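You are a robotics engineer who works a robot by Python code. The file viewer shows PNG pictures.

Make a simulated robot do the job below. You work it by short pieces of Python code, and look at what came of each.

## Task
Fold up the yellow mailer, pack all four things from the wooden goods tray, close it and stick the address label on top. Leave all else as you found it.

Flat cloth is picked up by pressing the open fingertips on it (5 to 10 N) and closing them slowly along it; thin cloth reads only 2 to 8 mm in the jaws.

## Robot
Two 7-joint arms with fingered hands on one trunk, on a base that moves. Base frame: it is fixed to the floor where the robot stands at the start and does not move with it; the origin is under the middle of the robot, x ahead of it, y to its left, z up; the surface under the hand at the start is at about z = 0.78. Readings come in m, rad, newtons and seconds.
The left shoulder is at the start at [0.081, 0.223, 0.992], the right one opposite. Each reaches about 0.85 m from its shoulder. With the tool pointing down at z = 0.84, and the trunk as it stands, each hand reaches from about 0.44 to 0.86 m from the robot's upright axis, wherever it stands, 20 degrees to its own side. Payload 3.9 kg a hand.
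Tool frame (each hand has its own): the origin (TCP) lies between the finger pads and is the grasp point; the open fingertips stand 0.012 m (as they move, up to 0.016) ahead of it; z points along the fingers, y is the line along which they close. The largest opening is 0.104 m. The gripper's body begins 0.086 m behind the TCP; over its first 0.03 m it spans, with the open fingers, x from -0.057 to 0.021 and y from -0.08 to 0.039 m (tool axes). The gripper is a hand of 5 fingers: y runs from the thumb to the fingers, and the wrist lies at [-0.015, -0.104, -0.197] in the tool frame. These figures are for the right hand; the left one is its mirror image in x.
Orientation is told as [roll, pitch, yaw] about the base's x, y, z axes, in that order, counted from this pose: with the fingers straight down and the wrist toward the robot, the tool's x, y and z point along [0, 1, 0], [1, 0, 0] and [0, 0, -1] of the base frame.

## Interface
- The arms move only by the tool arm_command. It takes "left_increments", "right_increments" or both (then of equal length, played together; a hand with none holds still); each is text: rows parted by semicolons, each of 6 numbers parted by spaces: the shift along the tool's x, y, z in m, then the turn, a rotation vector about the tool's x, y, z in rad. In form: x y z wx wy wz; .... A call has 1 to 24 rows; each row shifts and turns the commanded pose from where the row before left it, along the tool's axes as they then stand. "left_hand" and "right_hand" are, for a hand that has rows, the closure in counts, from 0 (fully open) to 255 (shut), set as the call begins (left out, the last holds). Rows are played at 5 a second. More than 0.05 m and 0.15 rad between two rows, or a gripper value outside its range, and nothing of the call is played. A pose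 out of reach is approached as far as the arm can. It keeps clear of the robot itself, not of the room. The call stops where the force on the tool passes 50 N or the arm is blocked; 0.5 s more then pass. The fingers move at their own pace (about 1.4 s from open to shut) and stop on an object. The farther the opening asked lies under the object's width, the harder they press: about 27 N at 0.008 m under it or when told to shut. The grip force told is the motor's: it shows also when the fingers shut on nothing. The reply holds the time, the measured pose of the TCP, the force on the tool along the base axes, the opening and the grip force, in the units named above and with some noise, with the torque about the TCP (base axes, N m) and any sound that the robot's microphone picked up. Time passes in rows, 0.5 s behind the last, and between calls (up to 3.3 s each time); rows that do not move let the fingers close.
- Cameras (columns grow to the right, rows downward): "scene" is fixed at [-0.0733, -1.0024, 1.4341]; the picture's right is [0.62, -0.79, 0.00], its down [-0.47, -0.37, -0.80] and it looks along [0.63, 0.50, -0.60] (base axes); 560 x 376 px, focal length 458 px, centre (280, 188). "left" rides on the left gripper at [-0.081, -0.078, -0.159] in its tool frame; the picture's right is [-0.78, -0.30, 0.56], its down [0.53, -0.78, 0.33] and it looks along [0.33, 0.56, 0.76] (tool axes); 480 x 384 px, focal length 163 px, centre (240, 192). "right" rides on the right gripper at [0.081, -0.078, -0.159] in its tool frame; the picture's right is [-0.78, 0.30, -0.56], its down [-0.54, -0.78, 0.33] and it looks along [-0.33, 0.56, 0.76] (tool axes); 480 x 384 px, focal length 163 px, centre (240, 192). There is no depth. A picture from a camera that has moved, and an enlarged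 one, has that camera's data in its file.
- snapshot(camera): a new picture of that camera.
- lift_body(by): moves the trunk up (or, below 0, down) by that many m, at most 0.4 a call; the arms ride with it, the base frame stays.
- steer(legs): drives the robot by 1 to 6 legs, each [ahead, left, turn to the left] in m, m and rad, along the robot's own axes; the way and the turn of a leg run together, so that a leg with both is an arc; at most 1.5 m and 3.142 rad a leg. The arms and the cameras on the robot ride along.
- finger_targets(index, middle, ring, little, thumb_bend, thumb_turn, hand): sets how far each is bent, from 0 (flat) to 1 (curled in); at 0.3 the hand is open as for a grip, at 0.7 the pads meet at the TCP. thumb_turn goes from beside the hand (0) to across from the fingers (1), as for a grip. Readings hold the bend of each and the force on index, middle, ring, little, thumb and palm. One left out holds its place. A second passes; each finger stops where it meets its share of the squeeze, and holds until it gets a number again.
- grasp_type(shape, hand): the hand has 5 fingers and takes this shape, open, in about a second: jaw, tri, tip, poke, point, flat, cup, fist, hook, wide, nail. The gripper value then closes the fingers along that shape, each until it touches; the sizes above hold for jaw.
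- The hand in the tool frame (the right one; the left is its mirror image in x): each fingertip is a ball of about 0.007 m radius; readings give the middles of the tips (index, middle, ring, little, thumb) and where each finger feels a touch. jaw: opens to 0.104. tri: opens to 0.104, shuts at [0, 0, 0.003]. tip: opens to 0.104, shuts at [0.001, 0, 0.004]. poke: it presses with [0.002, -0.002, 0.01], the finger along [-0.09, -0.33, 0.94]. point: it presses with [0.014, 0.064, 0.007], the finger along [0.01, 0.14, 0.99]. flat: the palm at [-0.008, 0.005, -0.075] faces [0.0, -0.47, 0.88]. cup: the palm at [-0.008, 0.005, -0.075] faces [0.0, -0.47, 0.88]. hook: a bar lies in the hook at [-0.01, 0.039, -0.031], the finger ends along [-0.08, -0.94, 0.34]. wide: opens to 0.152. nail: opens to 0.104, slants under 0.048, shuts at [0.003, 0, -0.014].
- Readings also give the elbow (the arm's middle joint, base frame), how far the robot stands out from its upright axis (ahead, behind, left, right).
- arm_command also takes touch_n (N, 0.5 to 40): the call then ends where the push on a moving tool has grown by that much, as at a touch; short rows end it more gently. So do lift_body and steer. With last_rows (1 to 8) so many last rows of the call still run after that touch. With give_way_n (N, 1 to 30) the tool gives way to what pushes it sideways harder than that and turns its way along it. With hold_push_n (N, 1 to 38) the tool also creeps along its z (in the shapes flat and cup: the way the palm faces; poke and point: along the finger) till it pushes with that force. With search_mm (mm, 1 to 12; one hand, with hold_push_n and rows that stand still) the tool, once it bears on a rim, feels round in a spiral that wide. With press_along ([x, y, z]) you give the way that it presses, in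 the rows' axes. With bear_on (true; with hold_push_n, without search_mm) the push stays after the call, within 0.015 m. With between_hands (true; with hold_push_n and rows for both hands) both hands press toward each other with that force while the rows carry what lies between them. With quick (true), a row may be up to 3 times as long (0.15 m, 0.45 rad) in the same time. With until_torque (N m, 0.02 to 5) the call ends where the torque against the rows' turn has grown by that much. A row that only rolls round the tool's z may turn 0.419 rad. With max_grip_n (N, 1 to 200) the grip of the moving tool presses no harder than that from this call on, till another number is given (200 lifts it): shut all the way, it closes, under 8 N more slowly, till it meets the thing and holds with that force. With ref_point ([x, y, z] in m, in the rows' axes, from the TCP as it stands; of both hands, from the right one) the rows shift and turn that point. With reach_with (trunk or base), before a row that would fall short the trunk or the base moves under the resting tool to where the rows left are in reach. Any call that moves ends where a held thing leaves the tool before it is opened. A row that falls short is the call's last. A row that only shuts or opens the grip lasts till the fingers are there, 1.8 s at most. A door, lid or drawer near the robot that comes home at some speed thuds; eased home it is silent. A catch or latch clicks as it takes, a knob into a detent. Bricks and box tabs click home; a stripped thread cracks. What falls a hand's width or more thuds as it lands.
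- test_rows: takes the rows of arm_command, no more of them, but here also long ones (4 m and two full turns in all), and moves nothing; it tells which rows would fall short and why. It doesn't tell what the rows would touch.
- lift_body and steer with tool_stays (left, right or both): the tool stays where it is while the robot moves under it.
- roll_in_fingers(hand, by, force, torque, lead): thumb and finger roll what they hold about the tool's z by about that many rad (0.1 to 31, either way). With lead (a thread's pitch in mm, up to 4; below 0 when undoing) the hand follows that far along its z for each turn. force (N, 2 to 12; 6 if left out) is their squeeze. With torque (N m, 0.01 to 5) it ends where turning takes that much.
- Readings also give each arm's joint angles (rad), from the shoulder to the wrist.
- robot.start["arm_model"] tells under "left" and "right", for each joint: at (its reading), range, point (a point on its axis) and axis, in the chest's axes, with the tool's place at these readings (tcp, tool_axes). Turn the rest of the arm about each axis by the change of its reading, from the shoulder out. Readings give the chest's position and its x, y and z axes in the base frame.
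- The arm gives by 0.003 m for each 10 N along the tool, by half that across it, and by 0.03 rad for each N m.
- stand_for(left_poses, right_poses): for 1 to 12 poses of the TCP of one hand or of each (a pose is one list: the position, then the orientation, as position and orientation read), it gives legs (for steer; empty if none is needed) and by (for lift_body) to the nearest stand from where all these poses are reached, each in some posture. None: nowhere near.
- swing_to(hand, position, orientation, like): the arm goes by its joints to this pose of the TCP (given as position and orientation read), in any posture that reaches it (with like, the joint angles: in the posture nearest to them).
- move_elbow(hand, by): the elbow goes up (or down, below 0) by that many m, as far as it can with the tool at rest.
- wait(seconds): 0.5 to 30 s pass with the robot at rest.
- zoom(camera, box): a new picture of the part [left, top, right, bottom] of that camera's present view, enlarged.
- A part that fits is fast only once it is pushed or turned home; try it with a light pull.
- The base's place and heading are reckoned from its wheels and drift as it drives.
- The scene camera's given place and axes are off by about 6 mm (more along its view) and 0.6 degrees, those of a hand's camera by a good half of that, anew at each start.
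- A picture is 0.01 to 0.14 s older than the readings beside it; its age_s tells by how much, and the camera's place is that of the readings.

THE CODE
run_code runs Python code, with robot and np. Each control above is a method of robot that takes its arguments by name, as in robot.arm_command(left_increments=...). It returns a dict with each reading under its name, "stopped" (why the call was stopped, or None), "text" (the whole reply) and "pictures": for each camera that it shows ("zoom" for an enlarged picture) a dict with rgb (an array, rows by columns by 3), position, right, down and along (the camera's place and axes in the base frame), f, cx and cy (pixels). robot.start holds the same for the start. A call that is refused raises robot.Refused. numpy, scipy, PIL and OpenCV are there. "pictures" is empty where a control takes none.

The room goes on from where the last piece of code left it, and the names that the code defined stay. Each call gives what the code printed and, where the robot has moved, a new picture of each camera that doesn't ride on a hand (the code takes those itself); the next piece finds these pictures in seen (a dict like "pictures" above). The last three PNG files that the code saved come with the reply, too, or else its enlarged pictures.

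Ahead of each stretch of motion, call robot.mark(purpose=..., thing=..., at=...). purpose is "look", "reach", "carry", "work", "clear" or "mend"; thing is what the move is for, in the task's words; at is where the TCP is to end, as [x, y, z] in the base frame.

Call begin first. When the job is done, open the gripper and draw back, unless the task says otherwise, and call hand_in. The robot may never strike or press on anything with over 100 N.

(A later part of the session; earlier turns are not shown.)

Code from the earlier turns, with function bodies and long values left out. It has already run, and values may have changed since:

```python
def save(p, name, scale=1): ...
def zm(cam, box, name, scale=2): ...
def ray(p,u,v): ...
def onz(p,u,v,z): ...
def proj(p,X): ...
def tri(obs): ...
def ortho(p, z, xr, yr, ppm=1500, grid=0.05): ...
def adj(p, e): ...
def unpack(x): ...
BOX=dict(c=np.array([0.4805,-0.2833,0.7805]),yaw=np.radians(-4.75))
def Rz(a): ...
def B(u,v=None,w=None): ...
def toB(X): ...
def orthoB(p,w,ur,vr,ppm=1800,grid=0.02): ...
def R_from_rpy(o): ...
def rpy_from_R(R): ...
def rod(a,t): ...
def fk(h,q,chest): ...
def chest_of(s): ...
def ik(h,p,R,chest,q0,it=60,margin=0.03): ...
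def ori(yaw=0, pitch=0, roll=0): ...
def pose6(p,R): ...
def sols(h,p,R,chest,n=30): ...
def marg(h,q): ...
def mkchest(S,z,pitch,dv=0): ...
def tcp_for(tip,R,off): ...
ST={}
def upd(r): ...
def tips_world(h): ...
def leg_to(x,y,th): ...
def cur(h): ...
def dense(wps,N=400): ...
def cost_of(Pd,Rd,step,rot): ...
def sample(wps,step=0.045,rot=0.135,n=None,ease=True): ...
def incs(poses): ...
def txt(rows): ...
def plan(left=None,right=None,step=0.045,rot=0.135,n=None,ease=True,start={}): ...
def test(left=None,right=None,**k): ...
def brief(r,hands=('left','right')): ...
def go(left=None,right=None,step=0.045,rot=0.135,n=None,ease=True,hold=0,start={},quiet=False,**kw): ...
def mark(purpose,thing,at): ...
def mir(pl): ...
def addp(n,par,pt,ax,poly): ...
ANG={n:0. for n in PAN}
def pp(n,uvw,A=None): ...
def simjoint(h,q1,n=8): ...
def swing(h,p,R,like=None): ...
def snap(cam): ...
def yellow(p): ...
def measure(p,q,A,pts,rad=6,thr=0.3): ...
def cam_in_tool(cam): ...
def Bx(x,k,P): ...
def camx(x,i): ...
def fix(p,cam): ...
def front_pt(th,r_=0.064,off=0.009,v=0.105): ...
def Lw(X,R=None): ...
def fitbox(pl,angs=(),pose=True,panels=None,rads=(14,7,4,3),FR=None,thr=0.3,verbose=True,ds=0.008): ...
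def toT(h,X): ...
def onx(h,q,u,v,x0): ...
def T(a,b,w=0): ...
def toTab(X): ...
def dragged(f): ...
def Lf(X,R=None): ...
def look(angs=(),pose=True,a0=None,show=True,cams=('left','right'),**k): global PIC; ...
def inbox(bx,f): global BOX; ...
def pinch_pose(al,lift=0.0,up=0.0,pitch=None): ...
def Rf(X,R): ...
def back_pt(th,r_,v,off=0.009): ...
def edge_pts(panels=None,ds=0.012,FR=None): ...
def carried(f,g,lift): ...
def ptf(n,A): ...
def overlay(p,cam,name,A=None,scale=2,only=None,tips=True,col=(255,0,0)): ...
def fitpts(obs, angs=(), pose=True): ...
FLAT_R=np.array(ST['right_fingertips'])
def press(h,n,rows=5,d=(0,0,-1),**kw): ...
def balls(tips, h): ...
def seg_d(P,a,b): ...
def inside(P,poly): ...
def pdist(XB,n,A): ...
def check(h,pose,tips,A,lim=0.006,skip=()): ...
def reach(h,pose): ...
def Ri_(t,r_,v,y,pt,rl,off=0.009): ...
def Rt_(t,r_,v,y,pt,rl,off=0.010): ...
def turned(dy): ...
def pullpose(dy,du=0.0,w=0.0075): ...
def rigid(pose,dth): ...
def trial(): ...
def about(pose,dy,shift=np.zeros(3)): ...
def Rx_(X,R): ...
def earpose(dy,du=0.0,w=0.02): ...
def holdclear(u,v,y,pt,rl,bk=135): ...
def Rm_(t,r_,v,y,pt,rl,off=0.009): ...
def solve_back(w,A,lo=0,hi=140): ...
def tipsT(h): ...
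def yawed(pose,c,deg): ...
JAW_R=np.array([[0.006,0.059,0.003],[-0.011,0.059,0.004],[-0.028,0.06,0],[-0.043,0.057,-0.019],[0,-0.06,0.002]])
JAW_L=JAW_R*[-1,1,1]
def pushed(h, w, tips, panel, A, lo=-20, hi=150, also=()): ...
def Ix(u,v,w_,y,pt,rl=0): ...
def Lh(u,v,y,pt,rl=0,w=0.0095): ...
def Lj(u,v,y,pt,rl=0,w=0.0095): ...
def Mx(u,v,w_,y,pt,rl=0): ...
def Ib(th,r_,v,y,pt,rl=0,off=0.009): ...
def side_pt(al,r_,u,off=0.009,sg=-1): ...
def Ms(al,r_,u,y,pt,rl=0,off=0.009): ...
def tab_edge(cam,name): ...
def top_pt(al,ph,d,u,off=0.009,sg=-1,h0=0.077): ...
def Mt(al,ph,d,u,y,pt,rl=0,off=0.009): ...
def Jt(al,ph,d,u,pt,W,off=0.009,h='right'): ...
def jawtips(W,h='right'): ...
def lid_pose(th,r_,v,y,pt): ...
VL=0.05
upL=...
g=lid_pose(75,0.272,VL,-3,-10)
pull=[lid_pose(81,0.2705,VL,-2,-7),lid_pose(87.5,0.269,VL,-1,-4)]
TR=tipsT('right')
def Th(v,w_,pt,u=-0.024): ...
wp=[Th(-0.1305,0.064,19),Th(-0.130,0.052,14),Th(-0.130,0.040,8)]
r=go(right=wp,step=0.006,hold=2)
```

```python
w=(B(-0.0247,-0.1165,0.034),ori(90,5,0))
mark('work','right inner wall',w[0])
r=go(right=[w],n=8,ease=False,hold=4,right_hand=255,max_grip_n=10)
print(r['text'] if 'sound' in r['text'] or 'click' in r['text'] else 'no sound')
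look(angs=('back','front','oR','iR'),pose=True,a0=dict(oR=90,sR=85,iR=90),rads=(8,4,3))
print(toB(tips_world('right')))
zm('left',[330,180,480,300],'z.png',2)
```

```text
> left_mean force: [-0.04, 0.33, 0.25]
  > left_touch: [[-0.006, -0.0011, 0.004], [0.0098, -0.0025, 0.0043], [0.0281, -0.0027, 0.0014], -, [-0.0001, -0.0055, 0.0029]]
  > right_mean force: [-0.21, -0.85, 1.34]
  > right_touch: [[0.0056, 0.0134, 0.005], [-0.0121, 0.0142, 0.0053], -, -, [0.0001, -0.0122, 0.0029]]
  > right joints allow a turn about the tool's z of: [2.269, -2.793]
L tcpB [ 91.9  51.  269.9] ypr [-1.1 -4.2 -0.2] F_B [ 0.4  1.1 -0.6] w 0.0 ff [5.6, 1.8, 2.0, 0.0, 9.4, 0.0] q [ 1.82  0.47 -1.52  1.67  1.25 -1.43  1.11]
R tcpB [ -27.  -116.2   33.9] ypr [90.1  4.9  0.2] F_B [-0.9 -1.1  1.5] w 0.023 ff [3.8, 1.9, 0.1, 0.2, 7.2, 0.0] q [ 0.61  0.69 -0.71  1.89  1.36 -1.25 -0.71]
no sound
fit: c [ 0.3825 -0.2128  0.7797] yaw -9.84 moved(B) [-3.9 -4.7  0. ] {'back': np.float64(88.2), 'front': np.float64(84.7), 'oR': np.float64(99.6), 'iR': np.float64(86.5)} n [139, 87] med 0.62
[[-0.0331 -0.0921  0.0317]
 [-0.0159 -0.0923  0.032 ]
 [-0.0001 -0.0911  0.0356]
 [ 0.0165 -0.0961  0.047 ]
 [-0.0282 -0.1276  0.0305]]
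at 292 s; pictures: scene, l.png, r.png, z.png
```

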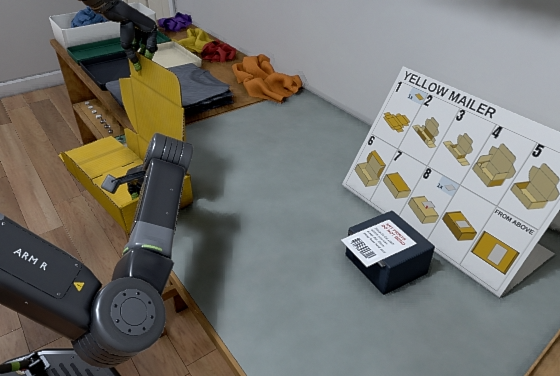

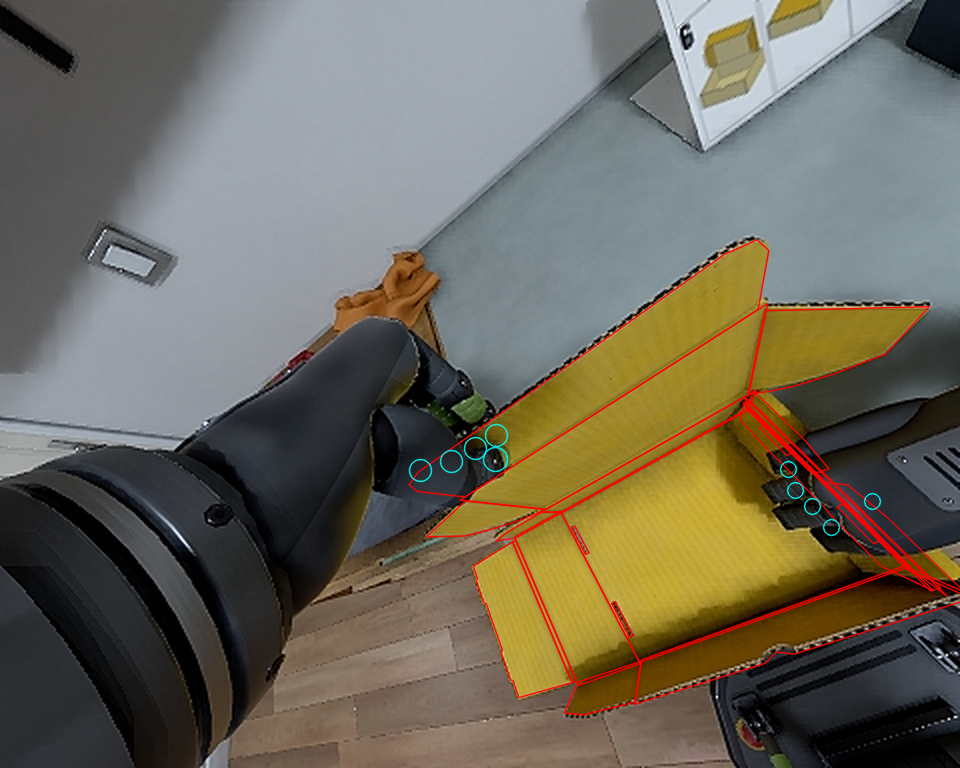

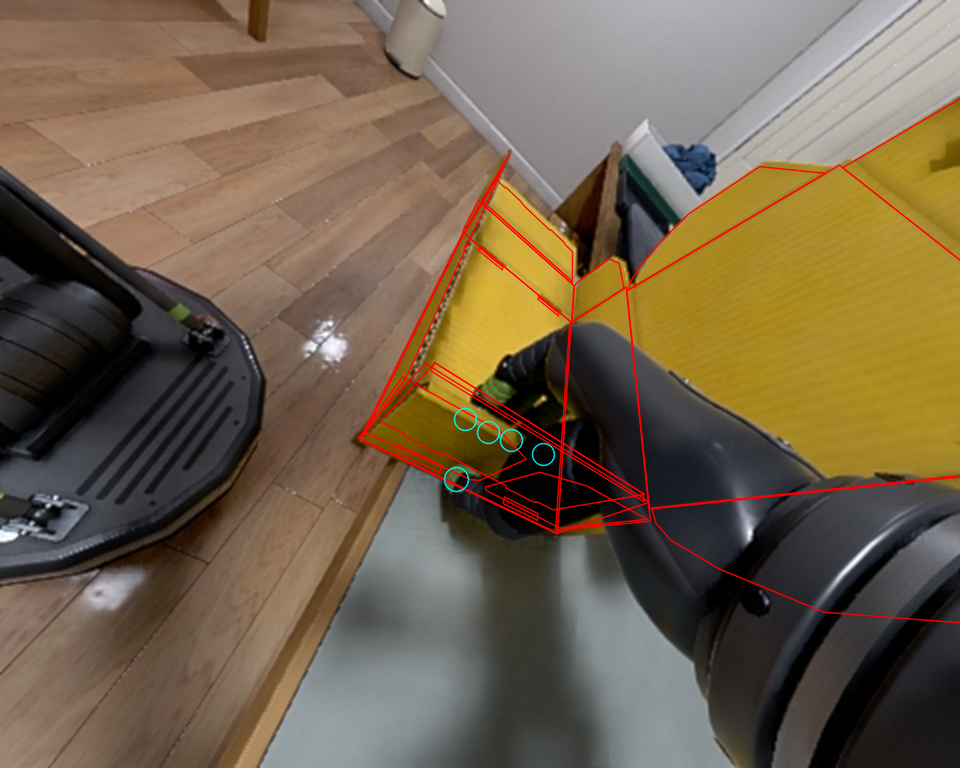

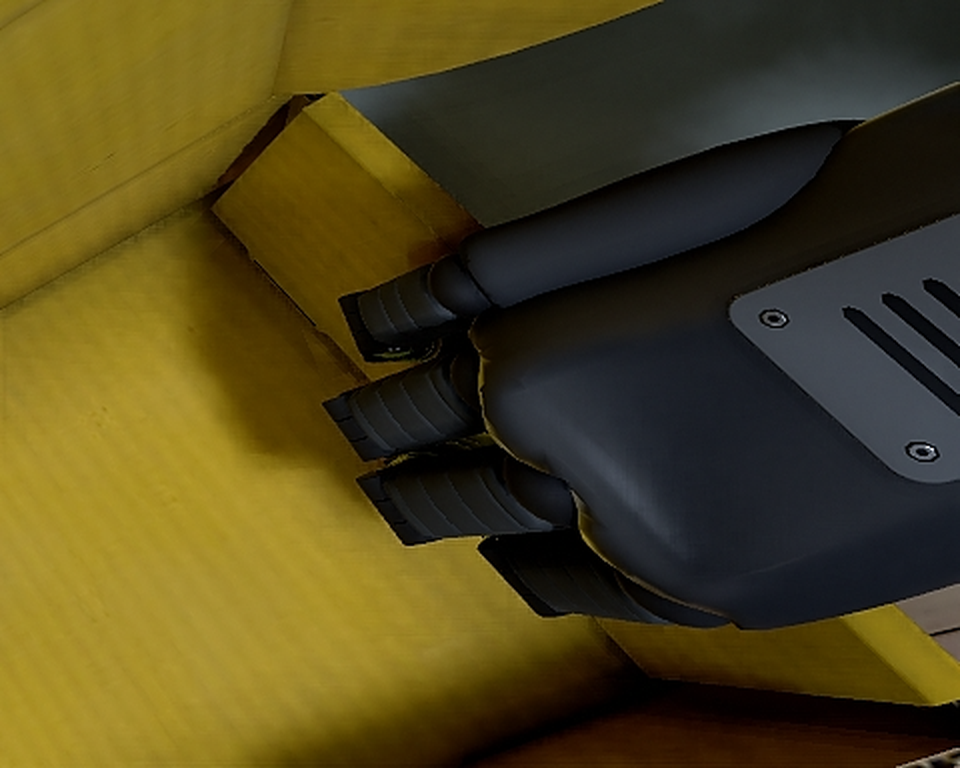

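```python
r=upd(robot.wait(seconds=0.8)); brief(r); print(r['right_gripper_force'])
look(angs=('back','front'),pose=True,a0=dict(oR=90,sR=85,iR=85),rads=(8,4,3))
print(toB(tips_world('right')))
zm('left',[350,190,450,270],'z.png',2)
```

```text
> left_mean force: [0.07, 0.49, -0.02]
  > left_touch: [[-0.006, -0.0013, 0.0035], [0.0107, -0.0017, 0.0039], [0.0288, -0.0034, -0.0002], -, [0.0004, -0.0044, 0.0029]]
  > right_mean force: [-0.56, -0.42, 1.57]
  > right_touch: [[0.0063, 0.0118, 0.005], [-0.0112, 0.012, 0.0054], -, [-0.0428, 0.0109, -0.0112], [0.0005, -0.0121, 0.0027]]
L tcpB [ 97.9  51.5 269.6] ypr [-3.5 -4.4 -0.2] F_B [0.1 0.4 0.8] w 0.0 ff [5.6, 1.9, 2.1, 0.0, 9.6, 0.0] q [ 1.82  0.47 -1.52  1.67  1.25 -1.43  1.11]
R tcpB [ -27.6 -110.3   34. ] ypr [87.7  4.9  0.2] F_B [ 0.  -1.4  0.9] w 0.0228 ff [3.7, 3.1, 0.2, 0.4, 8.5, 0.1] q [ 0.61  0.69 -0.71  1.89  1.36 -1.25 -0.71]
10.0
fit: c [ 0.382  -0.213   0.7797] yaw -9.83 moved(B) [-0.6 -0.2  0. ] {'back': np.float64(88.1), 'front': np.float64(85.1)} n [134, 82] med 0.61
[[-0.0325 -0.092   0.0334]
 [-0.0146 -0.0917  0.032 ]
 [ 0.0009 -0.0919  0.036 ]
 [ 0.0163 -0.0969  0.0468]
 [-0.0275 -0.1272  0.0306]]
at 293 s; pictures: scene, l.png, r.png, z.png
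```

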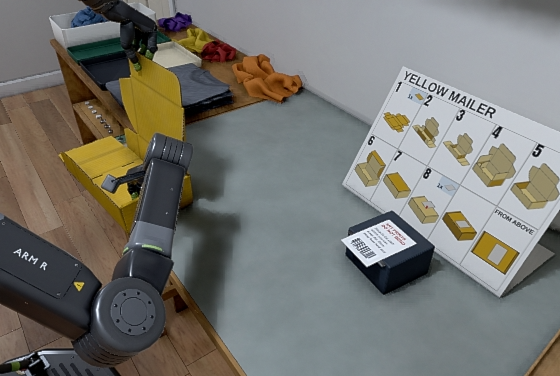

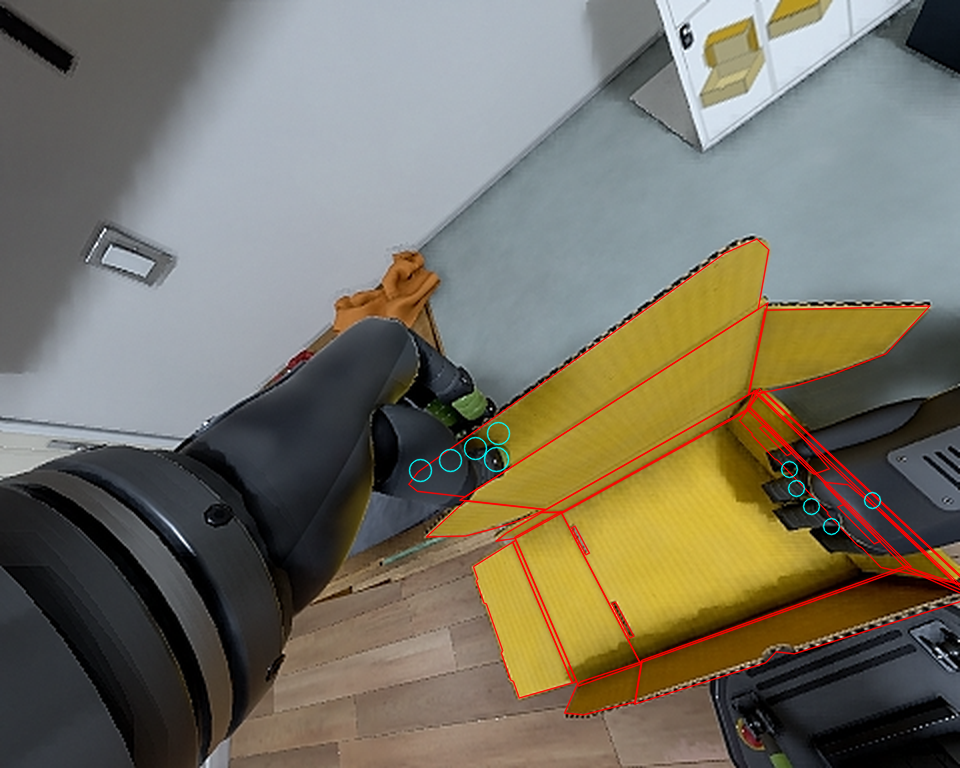

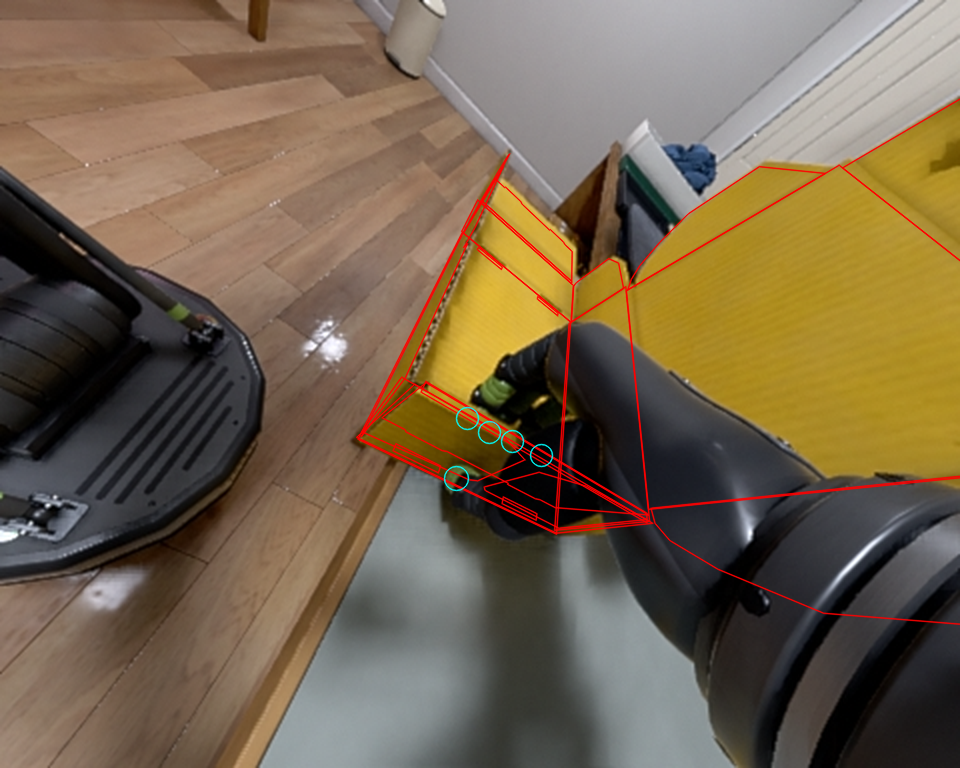

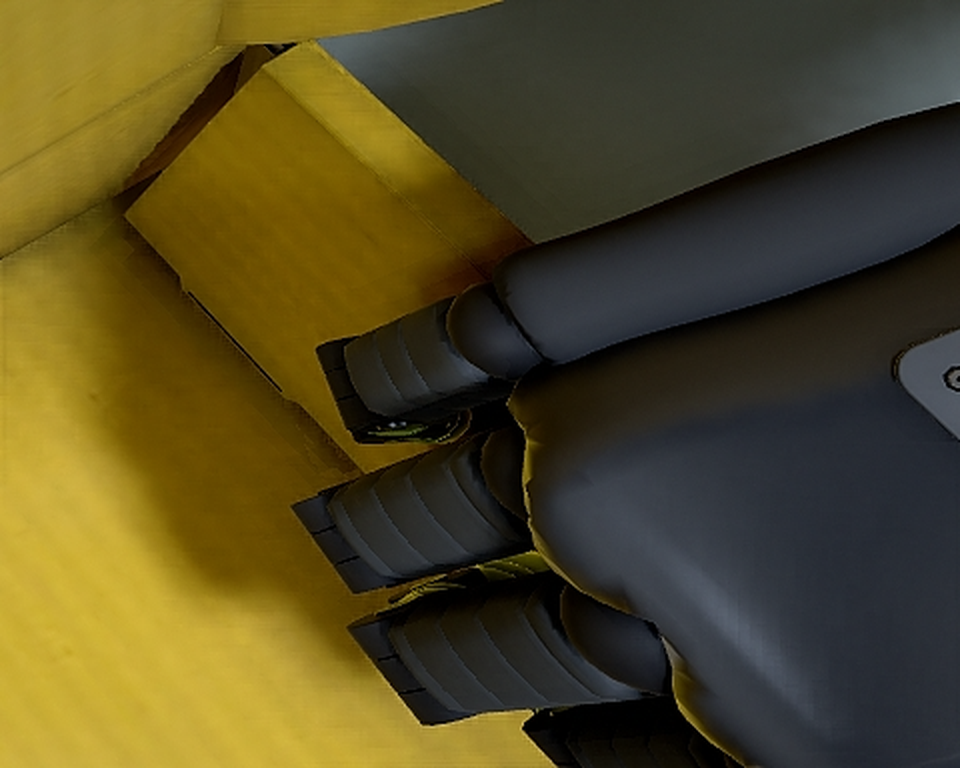

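```python
pR,RR_=cur('right')
w=(pR+Rz(BOX['yaw'])@[0,-0.003,0.0],ori(88.5,11,0))
mark('work','right inner wall',w[0])
r=go(right=[w],n=5,ease=False,hold=4,right_hand=255,max_grip_n=24)
print(r['right_gripper_force'])
look(angs=('back','front'),pose=True,a0=dict(oR=90,sR=88,iR=88),rads=(8,4,3))
print(toB(tips_world('right')))
zm('left',[350,190,450,270],'z.png',2)
```

```text
> left_mean force: [0.18, 0.23, -0.23]
  > left_touch: [[-0.0059, -0.0016, 0.0041], [0.0111, -0.0021, 0.0034], [0.0273, -0.0039, 0.001], -, [-0.0005, -0.0059, 0.0037]]
  > right_mean force: [-0.41, -0.8, 2.12]
  > right_touch: [[0.006, 0.0095, 0.0028], [-0.0111, 0.0103, 0.0031], [-0.0273, 0.0094, -0.0016], [-0.042, 0.0103, -0.0123], [0.0015, -0.0066, 0.002]]
  > right joints allow a turn about the tool's z of: [2.269, -2.793]
L tcpB [ 98.8  51.5 269.5] ypr [-3.5 -4.4 -0.2] F_B [ 0.1  0.2 -0.2] w 0.0 ff [4.9, 2.0, 2.7, 0.2, 9.9, 0.0] q [ 1.82  0.46 -1.52  1.67  1.25 -1.43  1.11]
R tcpB [ -26.1 -114.5   33.4] ypr [88.4 11.1 -0.1] F_B [-0.2 -1.1  2.6] w 0.018 ff [9.4, 4.1, 1.5, 2.3, 17.7, 0.1] q [ 0.54  0.72 -0.65  1.87  1.46 -1.19 -0.84]
24.2
fit: c [ 0.3877 -0.2114  0.7797] yaw -11.3 moved(B) [5.4 2.5 0. ] {'back': np.float64(89.6), 'front': np.float64(82.2)} n [134, 89] med 0.93
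[[-0.0349 -0.1033  0.0343]
 [-0.018  -0.1023  0.0338]
 [-0.001  -0.103   0.0371]
 [ 0.0148 -0.1058  0.0479]
 [-0.0299 -0.1292  0.0298]]
at 295 s; pictures: scene, l.png, r.png, z.png
```

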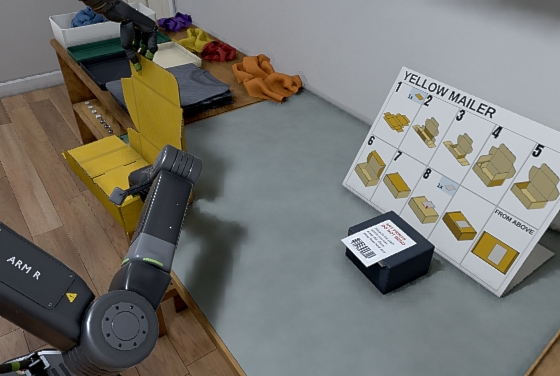

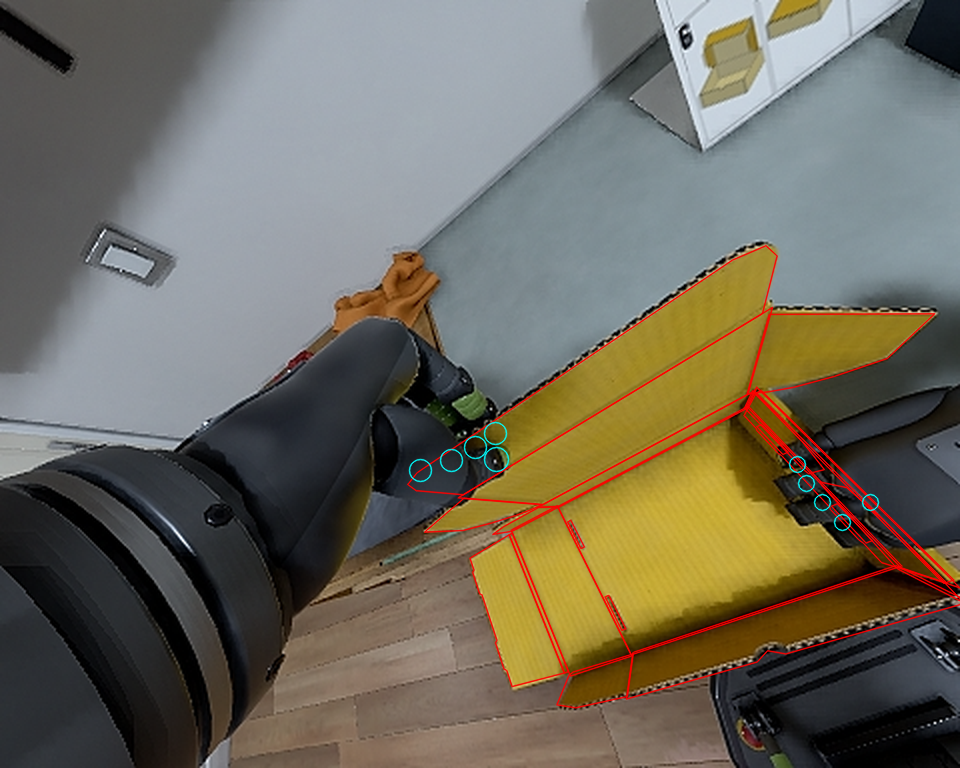

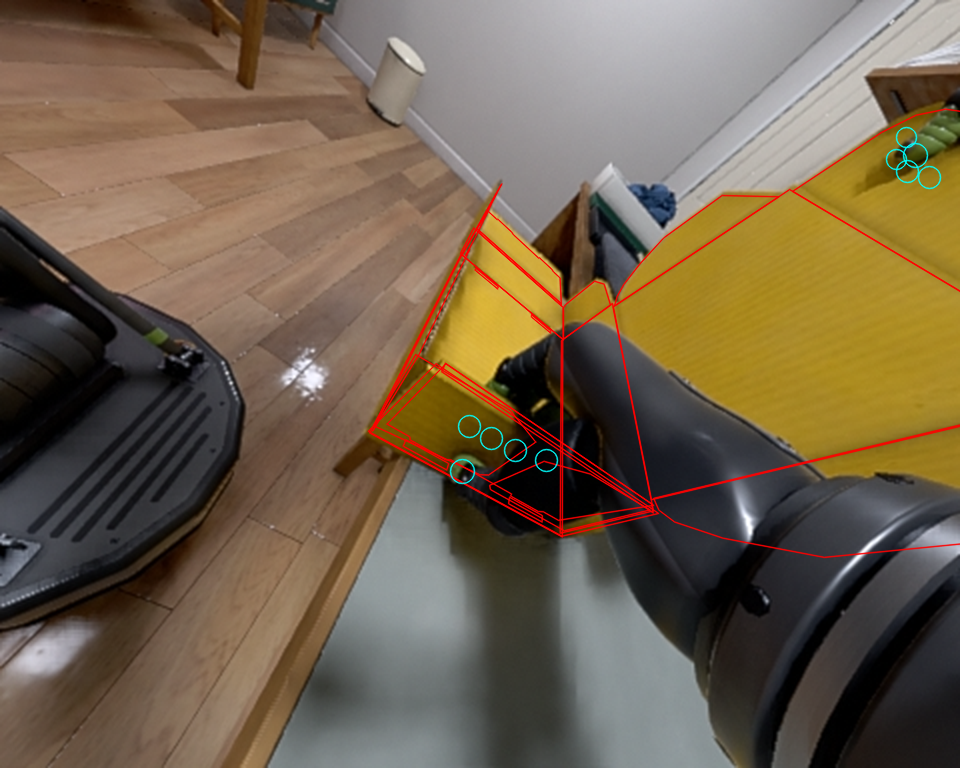

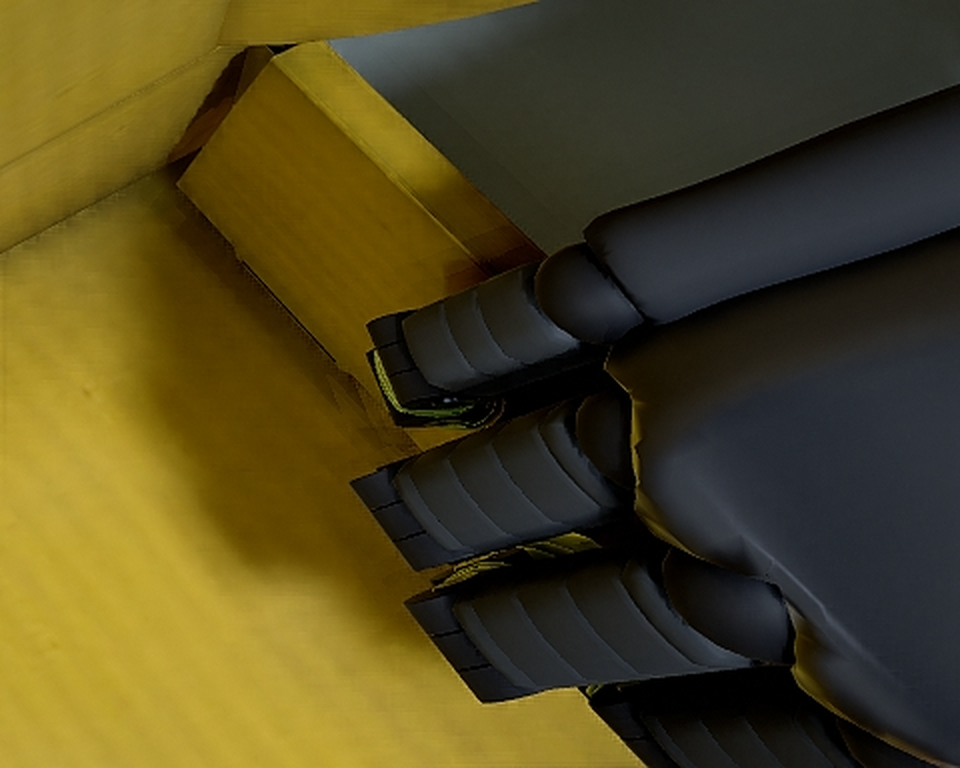

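```python
r=upd(robot.arm_command(right_increments=txt([np.zeros(6)]*5),right_hand=255,max_grip_n=200)); brief(r); print(r['right_gripper_force'])
print(np.round(tipsT('right'),4))
ZL=zm('left',[360,195,440,259],'z.png',2)
zm('right',[170,170,290,266],'z2.png',2)
```

```text
> left_mean force: [0.27, 0.29, 0.14]
  > left_touch: [[-0.005, -0.0032, 0.0035], [0.0113, -0.0014, 0.0031], [0.0265, -0.0022, 0.0005], [0.0424, -0.0029, -0.0118], [-0.0003, -0.0052, 0.0026]]
  > right_mean force: [-0.71, -0.33, 0.81]
  > right_touch: [[0.0044, 0.0061, 0.0019], [-0.0115, 0.0061, 0.0009], [-0.0261, 0.0062, -0.0022], [-0.0437, 0.0077, -0.0146], [0.0002, -0.0046, 0.0011]]
  > right joints allow a turn about the tool's z of: [2.269, -2.793]
L tcpB [ 92.1  51.5 270.2] ypr [-2.2 -4.4 -0.2] F_B [ 0.1 -0.2  0.2] w 0.0 ff [4.8, 2.1, 2.2, 1.0, 9.9, 0.0] q [ 1.82  0.46 -1.52  1.67  1.25 -1.43  1.11]
R tcpB [ -30.  -117.4   32.7] ypr [89.8 11.   0. ] F_B [ 0.5  0.2 -1. ] w 0.012 ff [11.5, 5.0, 1.0, 2.4, 19.7, 0.0] q [ 0.54  0.72 -0.65  1.88  1.46 -1.18 -0.83]
27.1
[[ 0.0045  0.0102  0.0035]
 [-0.0105  0.0108  0.0023]
 [-0.0266  0.0115 -0.0005]
 [-0.0427  0.0138 -0.0131]
 [-0.0002 -0.0075  0.0004]]
at 297 s; pictures: scene, z.png, z2.png
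```

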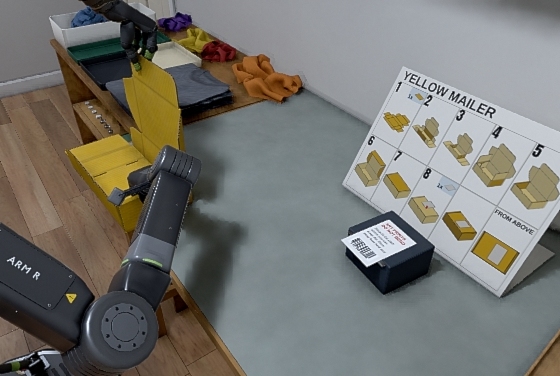

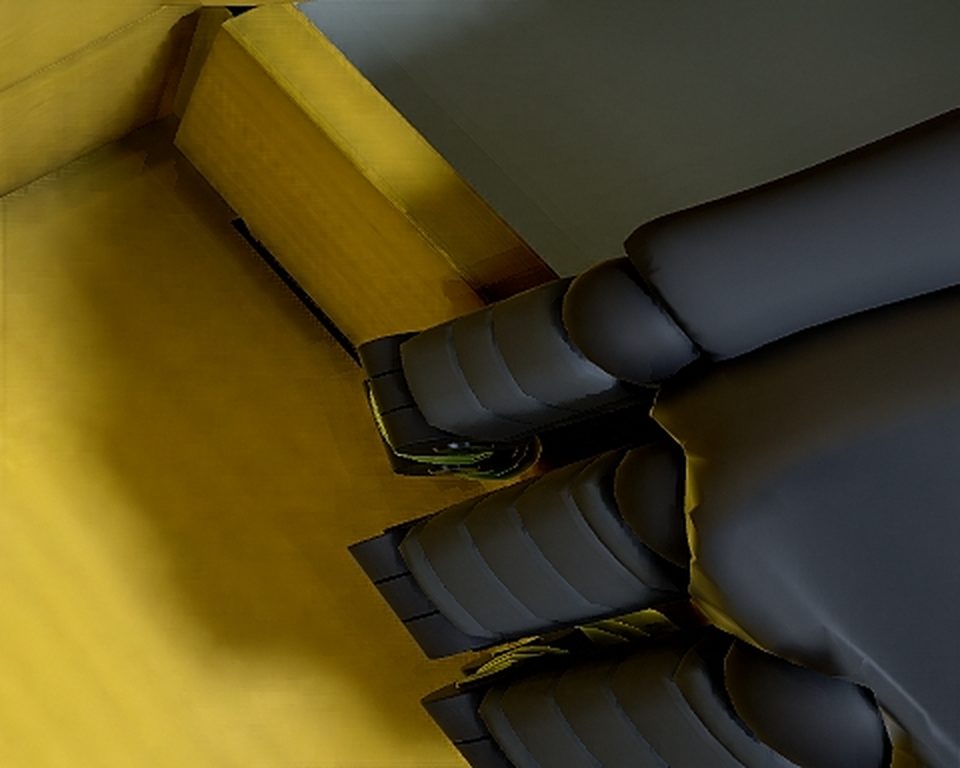

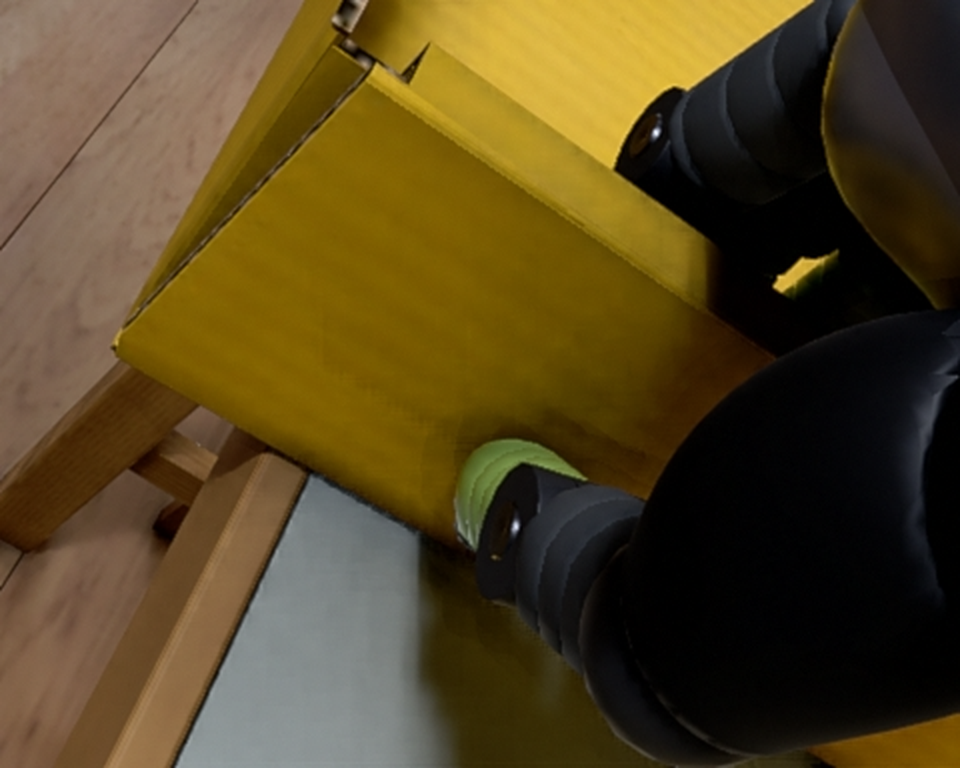

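```python
print(r['text'][-900:])
pR,RR_=cur('right')
mark('work','right inner wall',pR-[0,0,0.003])
r=go(right=[(pR,ori(89.8,3,0))],n=6,hold=3,hold_push_n=13,press_along=[float(x) for x in RR_.T@[0,0,-1.]])
print([k for k in r if 'sound' in k or 'heard' in k or 'micro' in k])
ZL=zm('left',[360,195,440,259],'z.png',2)
zm('right',[170,170,290,266],'z2.png',2)
```

```text
12
right_gripper_force: 27.1
right_shape: jaw
right_bend: [0.69, 0.69, 0.68, 0.68, 0.66, 1.0]
right_finger forces: [11.5, 5.0, 1.0, 2.4, 19.7, 0.0]
right_fingertips: [[0.0045, 0.0102, 0.0035], [-0.0105, 0.0108, 0.0023], [-0.0266, 0.0115, -0.0005], [-0.0427, 0.0138, -0.0131], [-0.0002, -0.0075, 0.0004]]
right_touch: [[0.0044, 0.0061, 0.0019], [-0.0115, 0.0061, 0.0009], [-0.0261, 0.0062, -0.0022], [-0.0437, 0.0077, -0.0146], [0.0002, -0.0046, 0.0011]]
right_joint angles: [0.536, 0.719, -0.651, 1.876, 1.463, -1.185, -0.833]
right_elbow: [0.0663, -0.6178, 0.9341]
right joints allow a turn about the tool's z of: [2.269, -2.793]
trunk travel left (down, up): [-0.267, 0.124]
robot x, y, heading: [-0.0421, -0.1701, -0.111]
stands out: [0.581, 0.383, 0.415, 0.511]
chest position: [-0.0563, -0.1705, 1.1559]
chest axes: [[0.9925, -0.109, -0.0556], [0.1092, 0.994, 0.0006], [0.0552, -0.0067, 0.9985]]
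  > left_mean force: [0.3, -0.08, 0.15]
  > left_touch: [[-0.0058, -0.0019, 0.0031], [0.0107, -0.0021, 0.0046], [0.0271, -0.003, 0.0008], [0.043, -0.0046, -0.0122], [0.0, -0.0043, 0.0028]]
  > right_mean force: [-2.01, -0.71, 13.54]
  > right_touch: [[0.0047, 0.0057, 0.0021], [-0.0108, 0.0047, 0.0011], [-0.0266, 0.005, -0.0024], [-0.0438, 0.0065, -0.0132], [-0.0011, -0.0034, 0.0018]]
  > right joints allow a turn about the tool's z of: [2.269, -2.793]
  > heard: click, click
L tcpB [ 90.8  51.3 269.9] ypr [-2.  -4.2 -0.2] F_B [0.3 0.1 0.4] w 0.0 ff [5.0, 2.3, 1.7, 0.6, 9.3, 0.1] q [ 1.82  0.46 -1.52  1.67  1.25 -1.43  1.11]
R tcpB [ -30.5 -116.8   31.8] ypr [90.1  3.6 -0.3] F_B [-1.5 -1.7 11.6] w 0.012 ff [11.9, 5.9, 1.3, 1.3, 21.8, 0.0] q [ 0.61  0.69 -0.72  1.89  1.35 -1.27 -0.72]
['heard']
at 299 s; pictures: scene, z.png, z2.png
```

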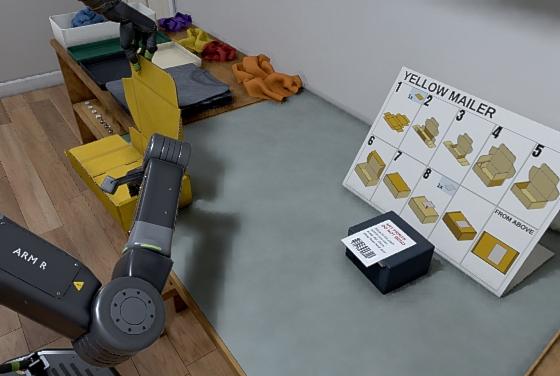

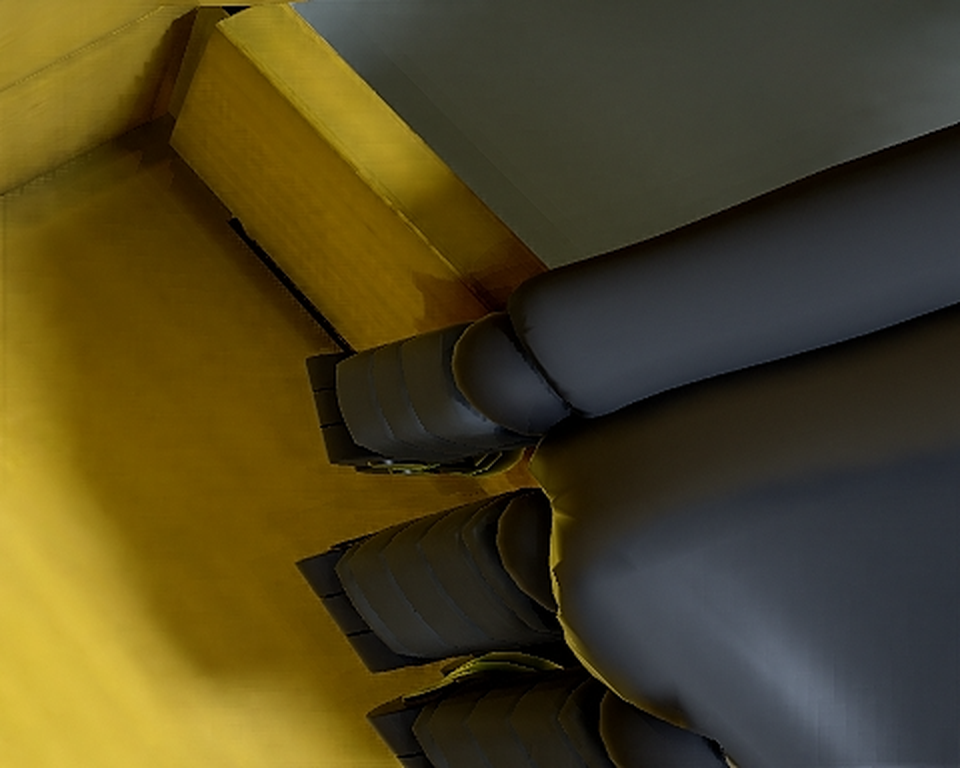

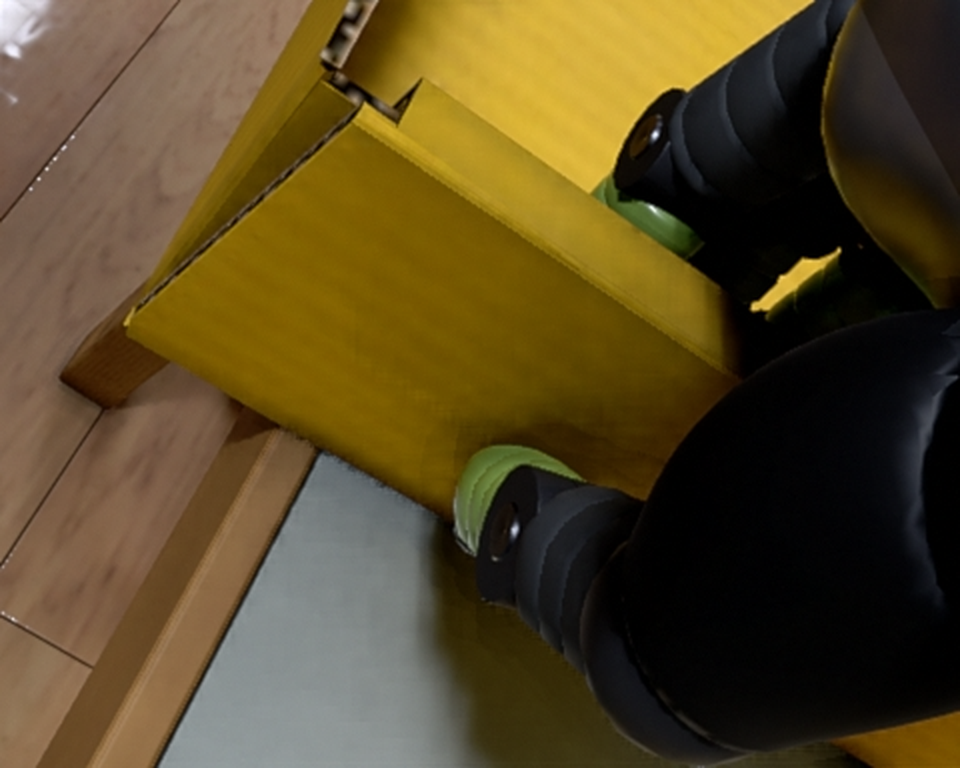

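```python
look(angs=('back','front','lid'),pose=True,a0=dict(oR=90,sR=90,iR=90,efR=90,ebR=90),rads=(8,4,3),show=False)
def Rj_(u,v,y,pt,w=0.0095): R=ori(y,pt,0); return (tcp_for(B(u,v,w),R,JAW_R[1]),R)
hw=Rj_(-0.004,-0.046,90,-2,w=0.012)
print(check('right',hw,JAW_R,ANG,lim=0.01))
print('shoulders',[np.round(toB(fk(h,ST[h+'_joint angles'],chest_of(ST))[2][1]),3) for h in ('left','right')])
idxL=FLAT_R[0]*[-1,1,1]; midL_=FLAT_R[1]*[-1,1,1]; FL=FLAT_R*[-1,1,1]
def IL(u,v,w_,y,pt,rl=0): R=ori(y,pt,rl); return (tcp_for(B(u,v,w_),R,idxL),R)
def ML(u,v,w_,y,pt,rl=0): R=ori(y,pt,rl); return (tcp_for(B(u,v,w_),R,midL_),R)
A=dict(ANG,front=85,back=87)
feL=[ML(-0.148,0.150,0.10,-88,4),ML(-0.146,0.150,0.036,-90,4),ML(-0.10,0.142,0.034,-90,5),ML(-0.055,0.136,0.036,-90,6),IL(-0.044,0.112,0.040,-90,6),IL(-0.042,0.089,0.040,-90,6)]
for w in feL: print('fe',pushed('left',w,FL,'efL',A,hi=150),check('left',w,FL,A,lim=0.006,skip=('efL',)),round(reach('left',w),3))
for y in (-90,-75,-60):
    beL=[IL(0.135,0.205,0.045,y,8),IL(0.125,0.165,0.040,y,8),IL(0.09,0.165,0.040,y,8),IL(0.056,0.156,0.040,y,8)]
    for w in beL: print('be',y,pushed('left',w,FL,'ebL',A,hi=150),check('left',w,FL,dict(A,efL=75),lim=0.006,skip=('ebL',)),round(reach('left',w),3))
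```

```text
fit: c [ 0.3906 -0.2104  0.7797] yaw -12.52 moved(B) [2.7 1.6 0. ] {'back': np.float64(91.5), 'front': np.float64(80.5), 'lid': np.float64(-3.6)} n [136, 58] med 0.77
['base:mid1.0 +2in@(-4,-46)', 'oR:th0.2 +5out@(-17,-212)', 'sR:th0.2 +5out@(-17,-179)', 'iR:th0.2 +9in@(-17,-182)', 'table:mid1.0 +5']
shoulders [array([-0.433,  0.171,  0.374]), array([-0.384, -0.273,  0.375])]
fe None [] 0.364
fe (np.float64(-8.0), 'lit1.0', 'efL', array([-130.,  185.])) [] 0.396
fe (np.float64(33.0), 'lit1.0', 'efL', array([-123.,  180.])) [] 0.431
fe (np.float64(70.0), 'mid1.0', 'efL', array([-112.,  149.])) [] 0.466
fe (np.float64(113.0), 'mid1.0', 'efL', array([-109.,  179.])) [] 0.482
fe (np.float64(135.0), 'idx1.0', 'efL', array([-115.,  165.])) [] 0.476
be -90 None [] 0.674
be -90 None [] 0.652
be -90 (np.float64(2.0), 'idx0.8', 'ebL', array([130., 178.])) [] 0.621
be -90 (np.float64(43.0), 'idx1.0', 'ebL', array([117., 163.])) [] 0.588
be -75 None [] 0.623
be -75 (np.float64(3.0), 'th1.0', 'ebL', array([134., 197.])) [] 0.601
be -75 (np.float64(6.0), 'idx0.7', 'ebL', array([138., 187.])) [] 0.57
be -75 (np.float64(43.0), 'idx1.0', 'ebL', array([117., 163.])) [] 0.538
be -60 None [] 0.569
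be -60 (np.float64(10.0), 'th1.0', 'ebL', array([134., 186.])) [] 0.546
be -60 (np.float64(35.0), 'th1.0', 'ebL', array([132., 195.])) [] 0.516
be -60 (np.float64(43.0), 'idx1.0', 'ebL', array([117., 163.])) [] 0.484
at 299 s; pictures: none, as the robot has not moved
```

```python
print(toB(T(0.186,0.323,0)),toB(T(0.137,0.26,0)),toB(T(0,0.25,0)))
BOX['yaw']=np.radians(-12.2); BOX['c']=np.array([0.3885,-0.2100,0.7797])
pR,RR_=cur('right'); hw=Rj_(-0.004,-0.046,90,-2,w=0.012)
mark('work','base of the mailer, held down',hw[0])
st0={'right':(pR+[0,0,-0.004],RR_)}
r=go(right=[(pR,RR_)],n=1,hold=3,right_hand=0,start=st0,quiet=True)
r=go(right=[hw],n=4,quiet=True)
r=press('right',22,rows=8,bear_on=True)
print(toB(tips_world('right')))
look(angs=('back','front','lid'),pose=True,rads=(8,4,3),show=False)
zm('left',[340,190,470,294],'z.png',2)
```

```text
[0.1591 0.2468 0.    ] [0.1061 0.1872 0.    ] [-0.0313  0.1862  0.    ]
  > left_mean force: [0.21, 1.31, 0.13]
  > left_touch: [[-0.0062, -0.0008, 0.0041], [0.0095, -0.0018, 0.0038], [0.027, -0.0043, 0.0008], [0.0419, -0.0038, -0.0121], [0.0006, -0.0049, 0.0031]]
  > right_mean force: [-1.91, -3.49, 15.51]
  > right_touch: [-, [-0.0076, 0.0593, 0.0115], -, -, -]
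  > right joints allow a turn about the tool's z of: [2.269, -2.793]
L tcpB [ 89.1  51.6 271.2] ypr [-1.  -4.3 -0.2] F_B [ 0.5  2.3 -0.3] w 0.0 ff [5.1, 1.8, 1.3, 0.8, 8.8, 0.0] q [ 1.82  0.47 -1.52  1.67  1.25 -1.43  1.11]
R tcpB [ -11.4 -102.6   14. ] ypr [89.8  0.5 -0.7] F_B [-2.9 -7.1 22.7] w 0.0955 ff [0.0, 22.2, 0.0, 0.1, 0.1, 0.0] q [ 0.66  0.61 -0.78  1.81  1.25 -1.27 -0.69]
[[-0.0169 -0.0435  0.011 ]
 [-0.0009 -0.0455  0.011 ]
 [ 0.0164 -0.0432  0.0153]
 [ 0.0314 -0.0454  0.0338]
 [-0.0122 -0.1616  0.0116]]
fit: c [ 0.3839 -0.2099  0.7797] yaw -10.92 moved(B) [-4.5 -0.8  0. ] {'back': np.float64(87.2), 'front': np.float64(86.3), 'lid': np.float64(0.3)} n [130, 52] med 0.61
at 306 s; pictures: scene, z.png
```

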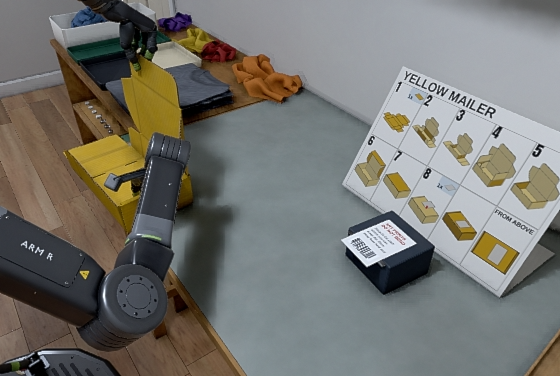

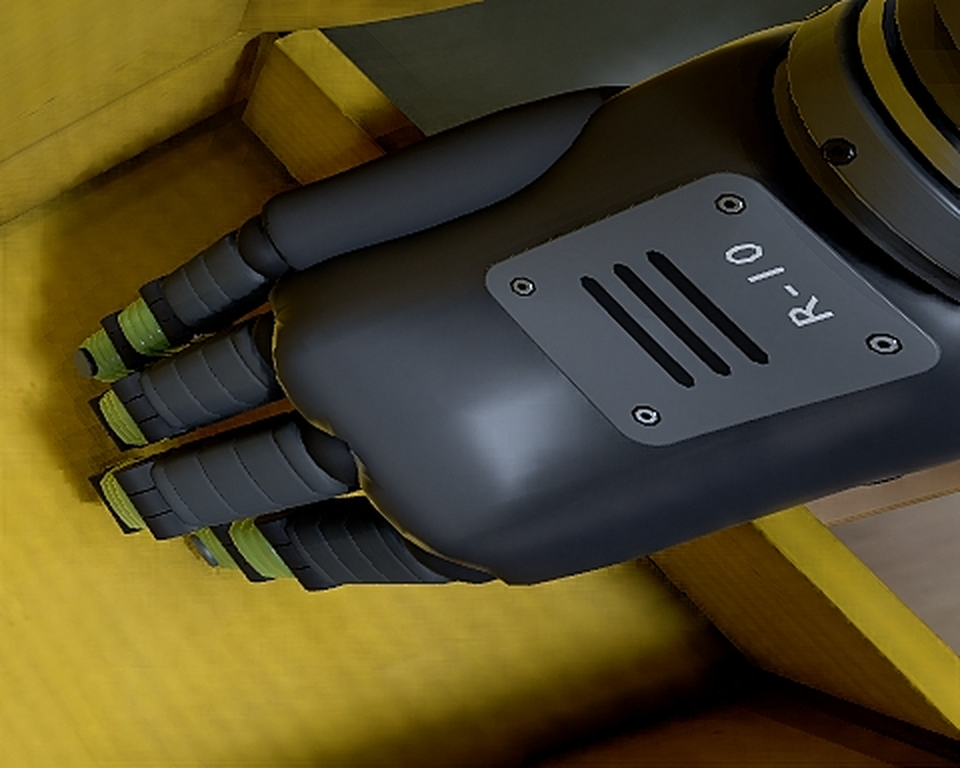

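```python
BOX['yaw']=np.radians(-11.7); BOX['c']=np.array([0.386,-0.2100,0.7797])
pL,RL_=cur('left')
wp=[(pL+[0,0,0.035],RL_),(B(0.03,0.12,0.315),ori(-25,2,0)),(B(-0.08,0.22,0.22),ori(-62,4,0)),ML(-0.148,0.155,0.125,-86,4)]
for w in sample([cur('left')]+wp,0.03,0.2,None,False)[0]: 
    c=check('left',w,JAW_L,dict(ANG,back=84),lim=0.012)
    if c: print(np.round(toB(w[0])*1000),c)
test(left=wp+feL[1:])
mark('reach','left front ear',feL[1][0])
r=go(left=[(pL,RL_)],n=1,hold=2,left_hand=60,quiet=True)
r=go(left=wp,step=0.04,left_hand=0)
r=upd(robot.grasp_type(shape='flat',hand='left'))
look(angs=('back','front','lid','efL','ebL'),pose=True,rads=(10,5,3))
print(toB(tips_world('left')),toB(tips_world('right')))
```

```text
[ 58.  89. 314.] ['tuck:idx1.0 +9out@(391,69)']
20 rows: every row is in reach
left fingertips at the last pose, as now bent (base frame): [[0.396, -0.029, 0.78], [0.412, -0.033, 0.781], [0.429, -0.035, 0.783], [0.444, -0.035, 0.796], [0.404, -0.017, 0.78]]
  > right_touch: [-, [-0.0076, 0.0615, 0.0114], -, -, -]
  > left joints allow a turn about the tool's z of: [2.793, -1.047]
L tcpB [-166.   260.7   97. ] ypr [-85.8   4.    0.2] F_B [ 0.8 -0.4 -0.2] w 0.1015 ff [0.0, 0.0, 0.0, 0.1, 0.0, 0.0] q [ 1.19  1.52 -1.43  2.12  2.1  -1.01 -1.27]
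R tcpB [ -9.8 -98.3  13.8] ypr [89.   1.  -0.9] F_B [ 1.2 -1.2 22.6] w 0.0963 ff [0.0, 22.3, 0.0, 0.1, 0.1, 0.0] q [ 0.66  0.61 -0.78  1.8   1.25 -1.26 -0.69]
fit: c [ 0.3855 -0.2085  0.7797] yaw -11.83 moved(B) [-0.8  1.4  0. ] {'back': np.float64(85.2), 'front': np.float64(81.9), 'lid': np.float64(3.2), 'efL': np.float64(-2.1), 'ebL': np.float64(0.2)} n [134, 65] med 0.57
[[-0.17    0.1657  0.1238]
 [-0.1473  0.1593  0.1188]
 [-0.1276  0.1709  0.1209]
 [-0.1072  0.1938  0.1341]
 [-0.2104  0.2077  0.1444]] [[-0.0138 -0.0425  0.0117]
 [ 0.0036 -0.0404  0.0105]
 [ 0.0198 -0.041   0.0158]
 [ 0.0347 -0.0435  0.0344]
 [-0.0095 -0.1593  0.0108]]
at 317 s; pictures: scene, l.png, r.png
```

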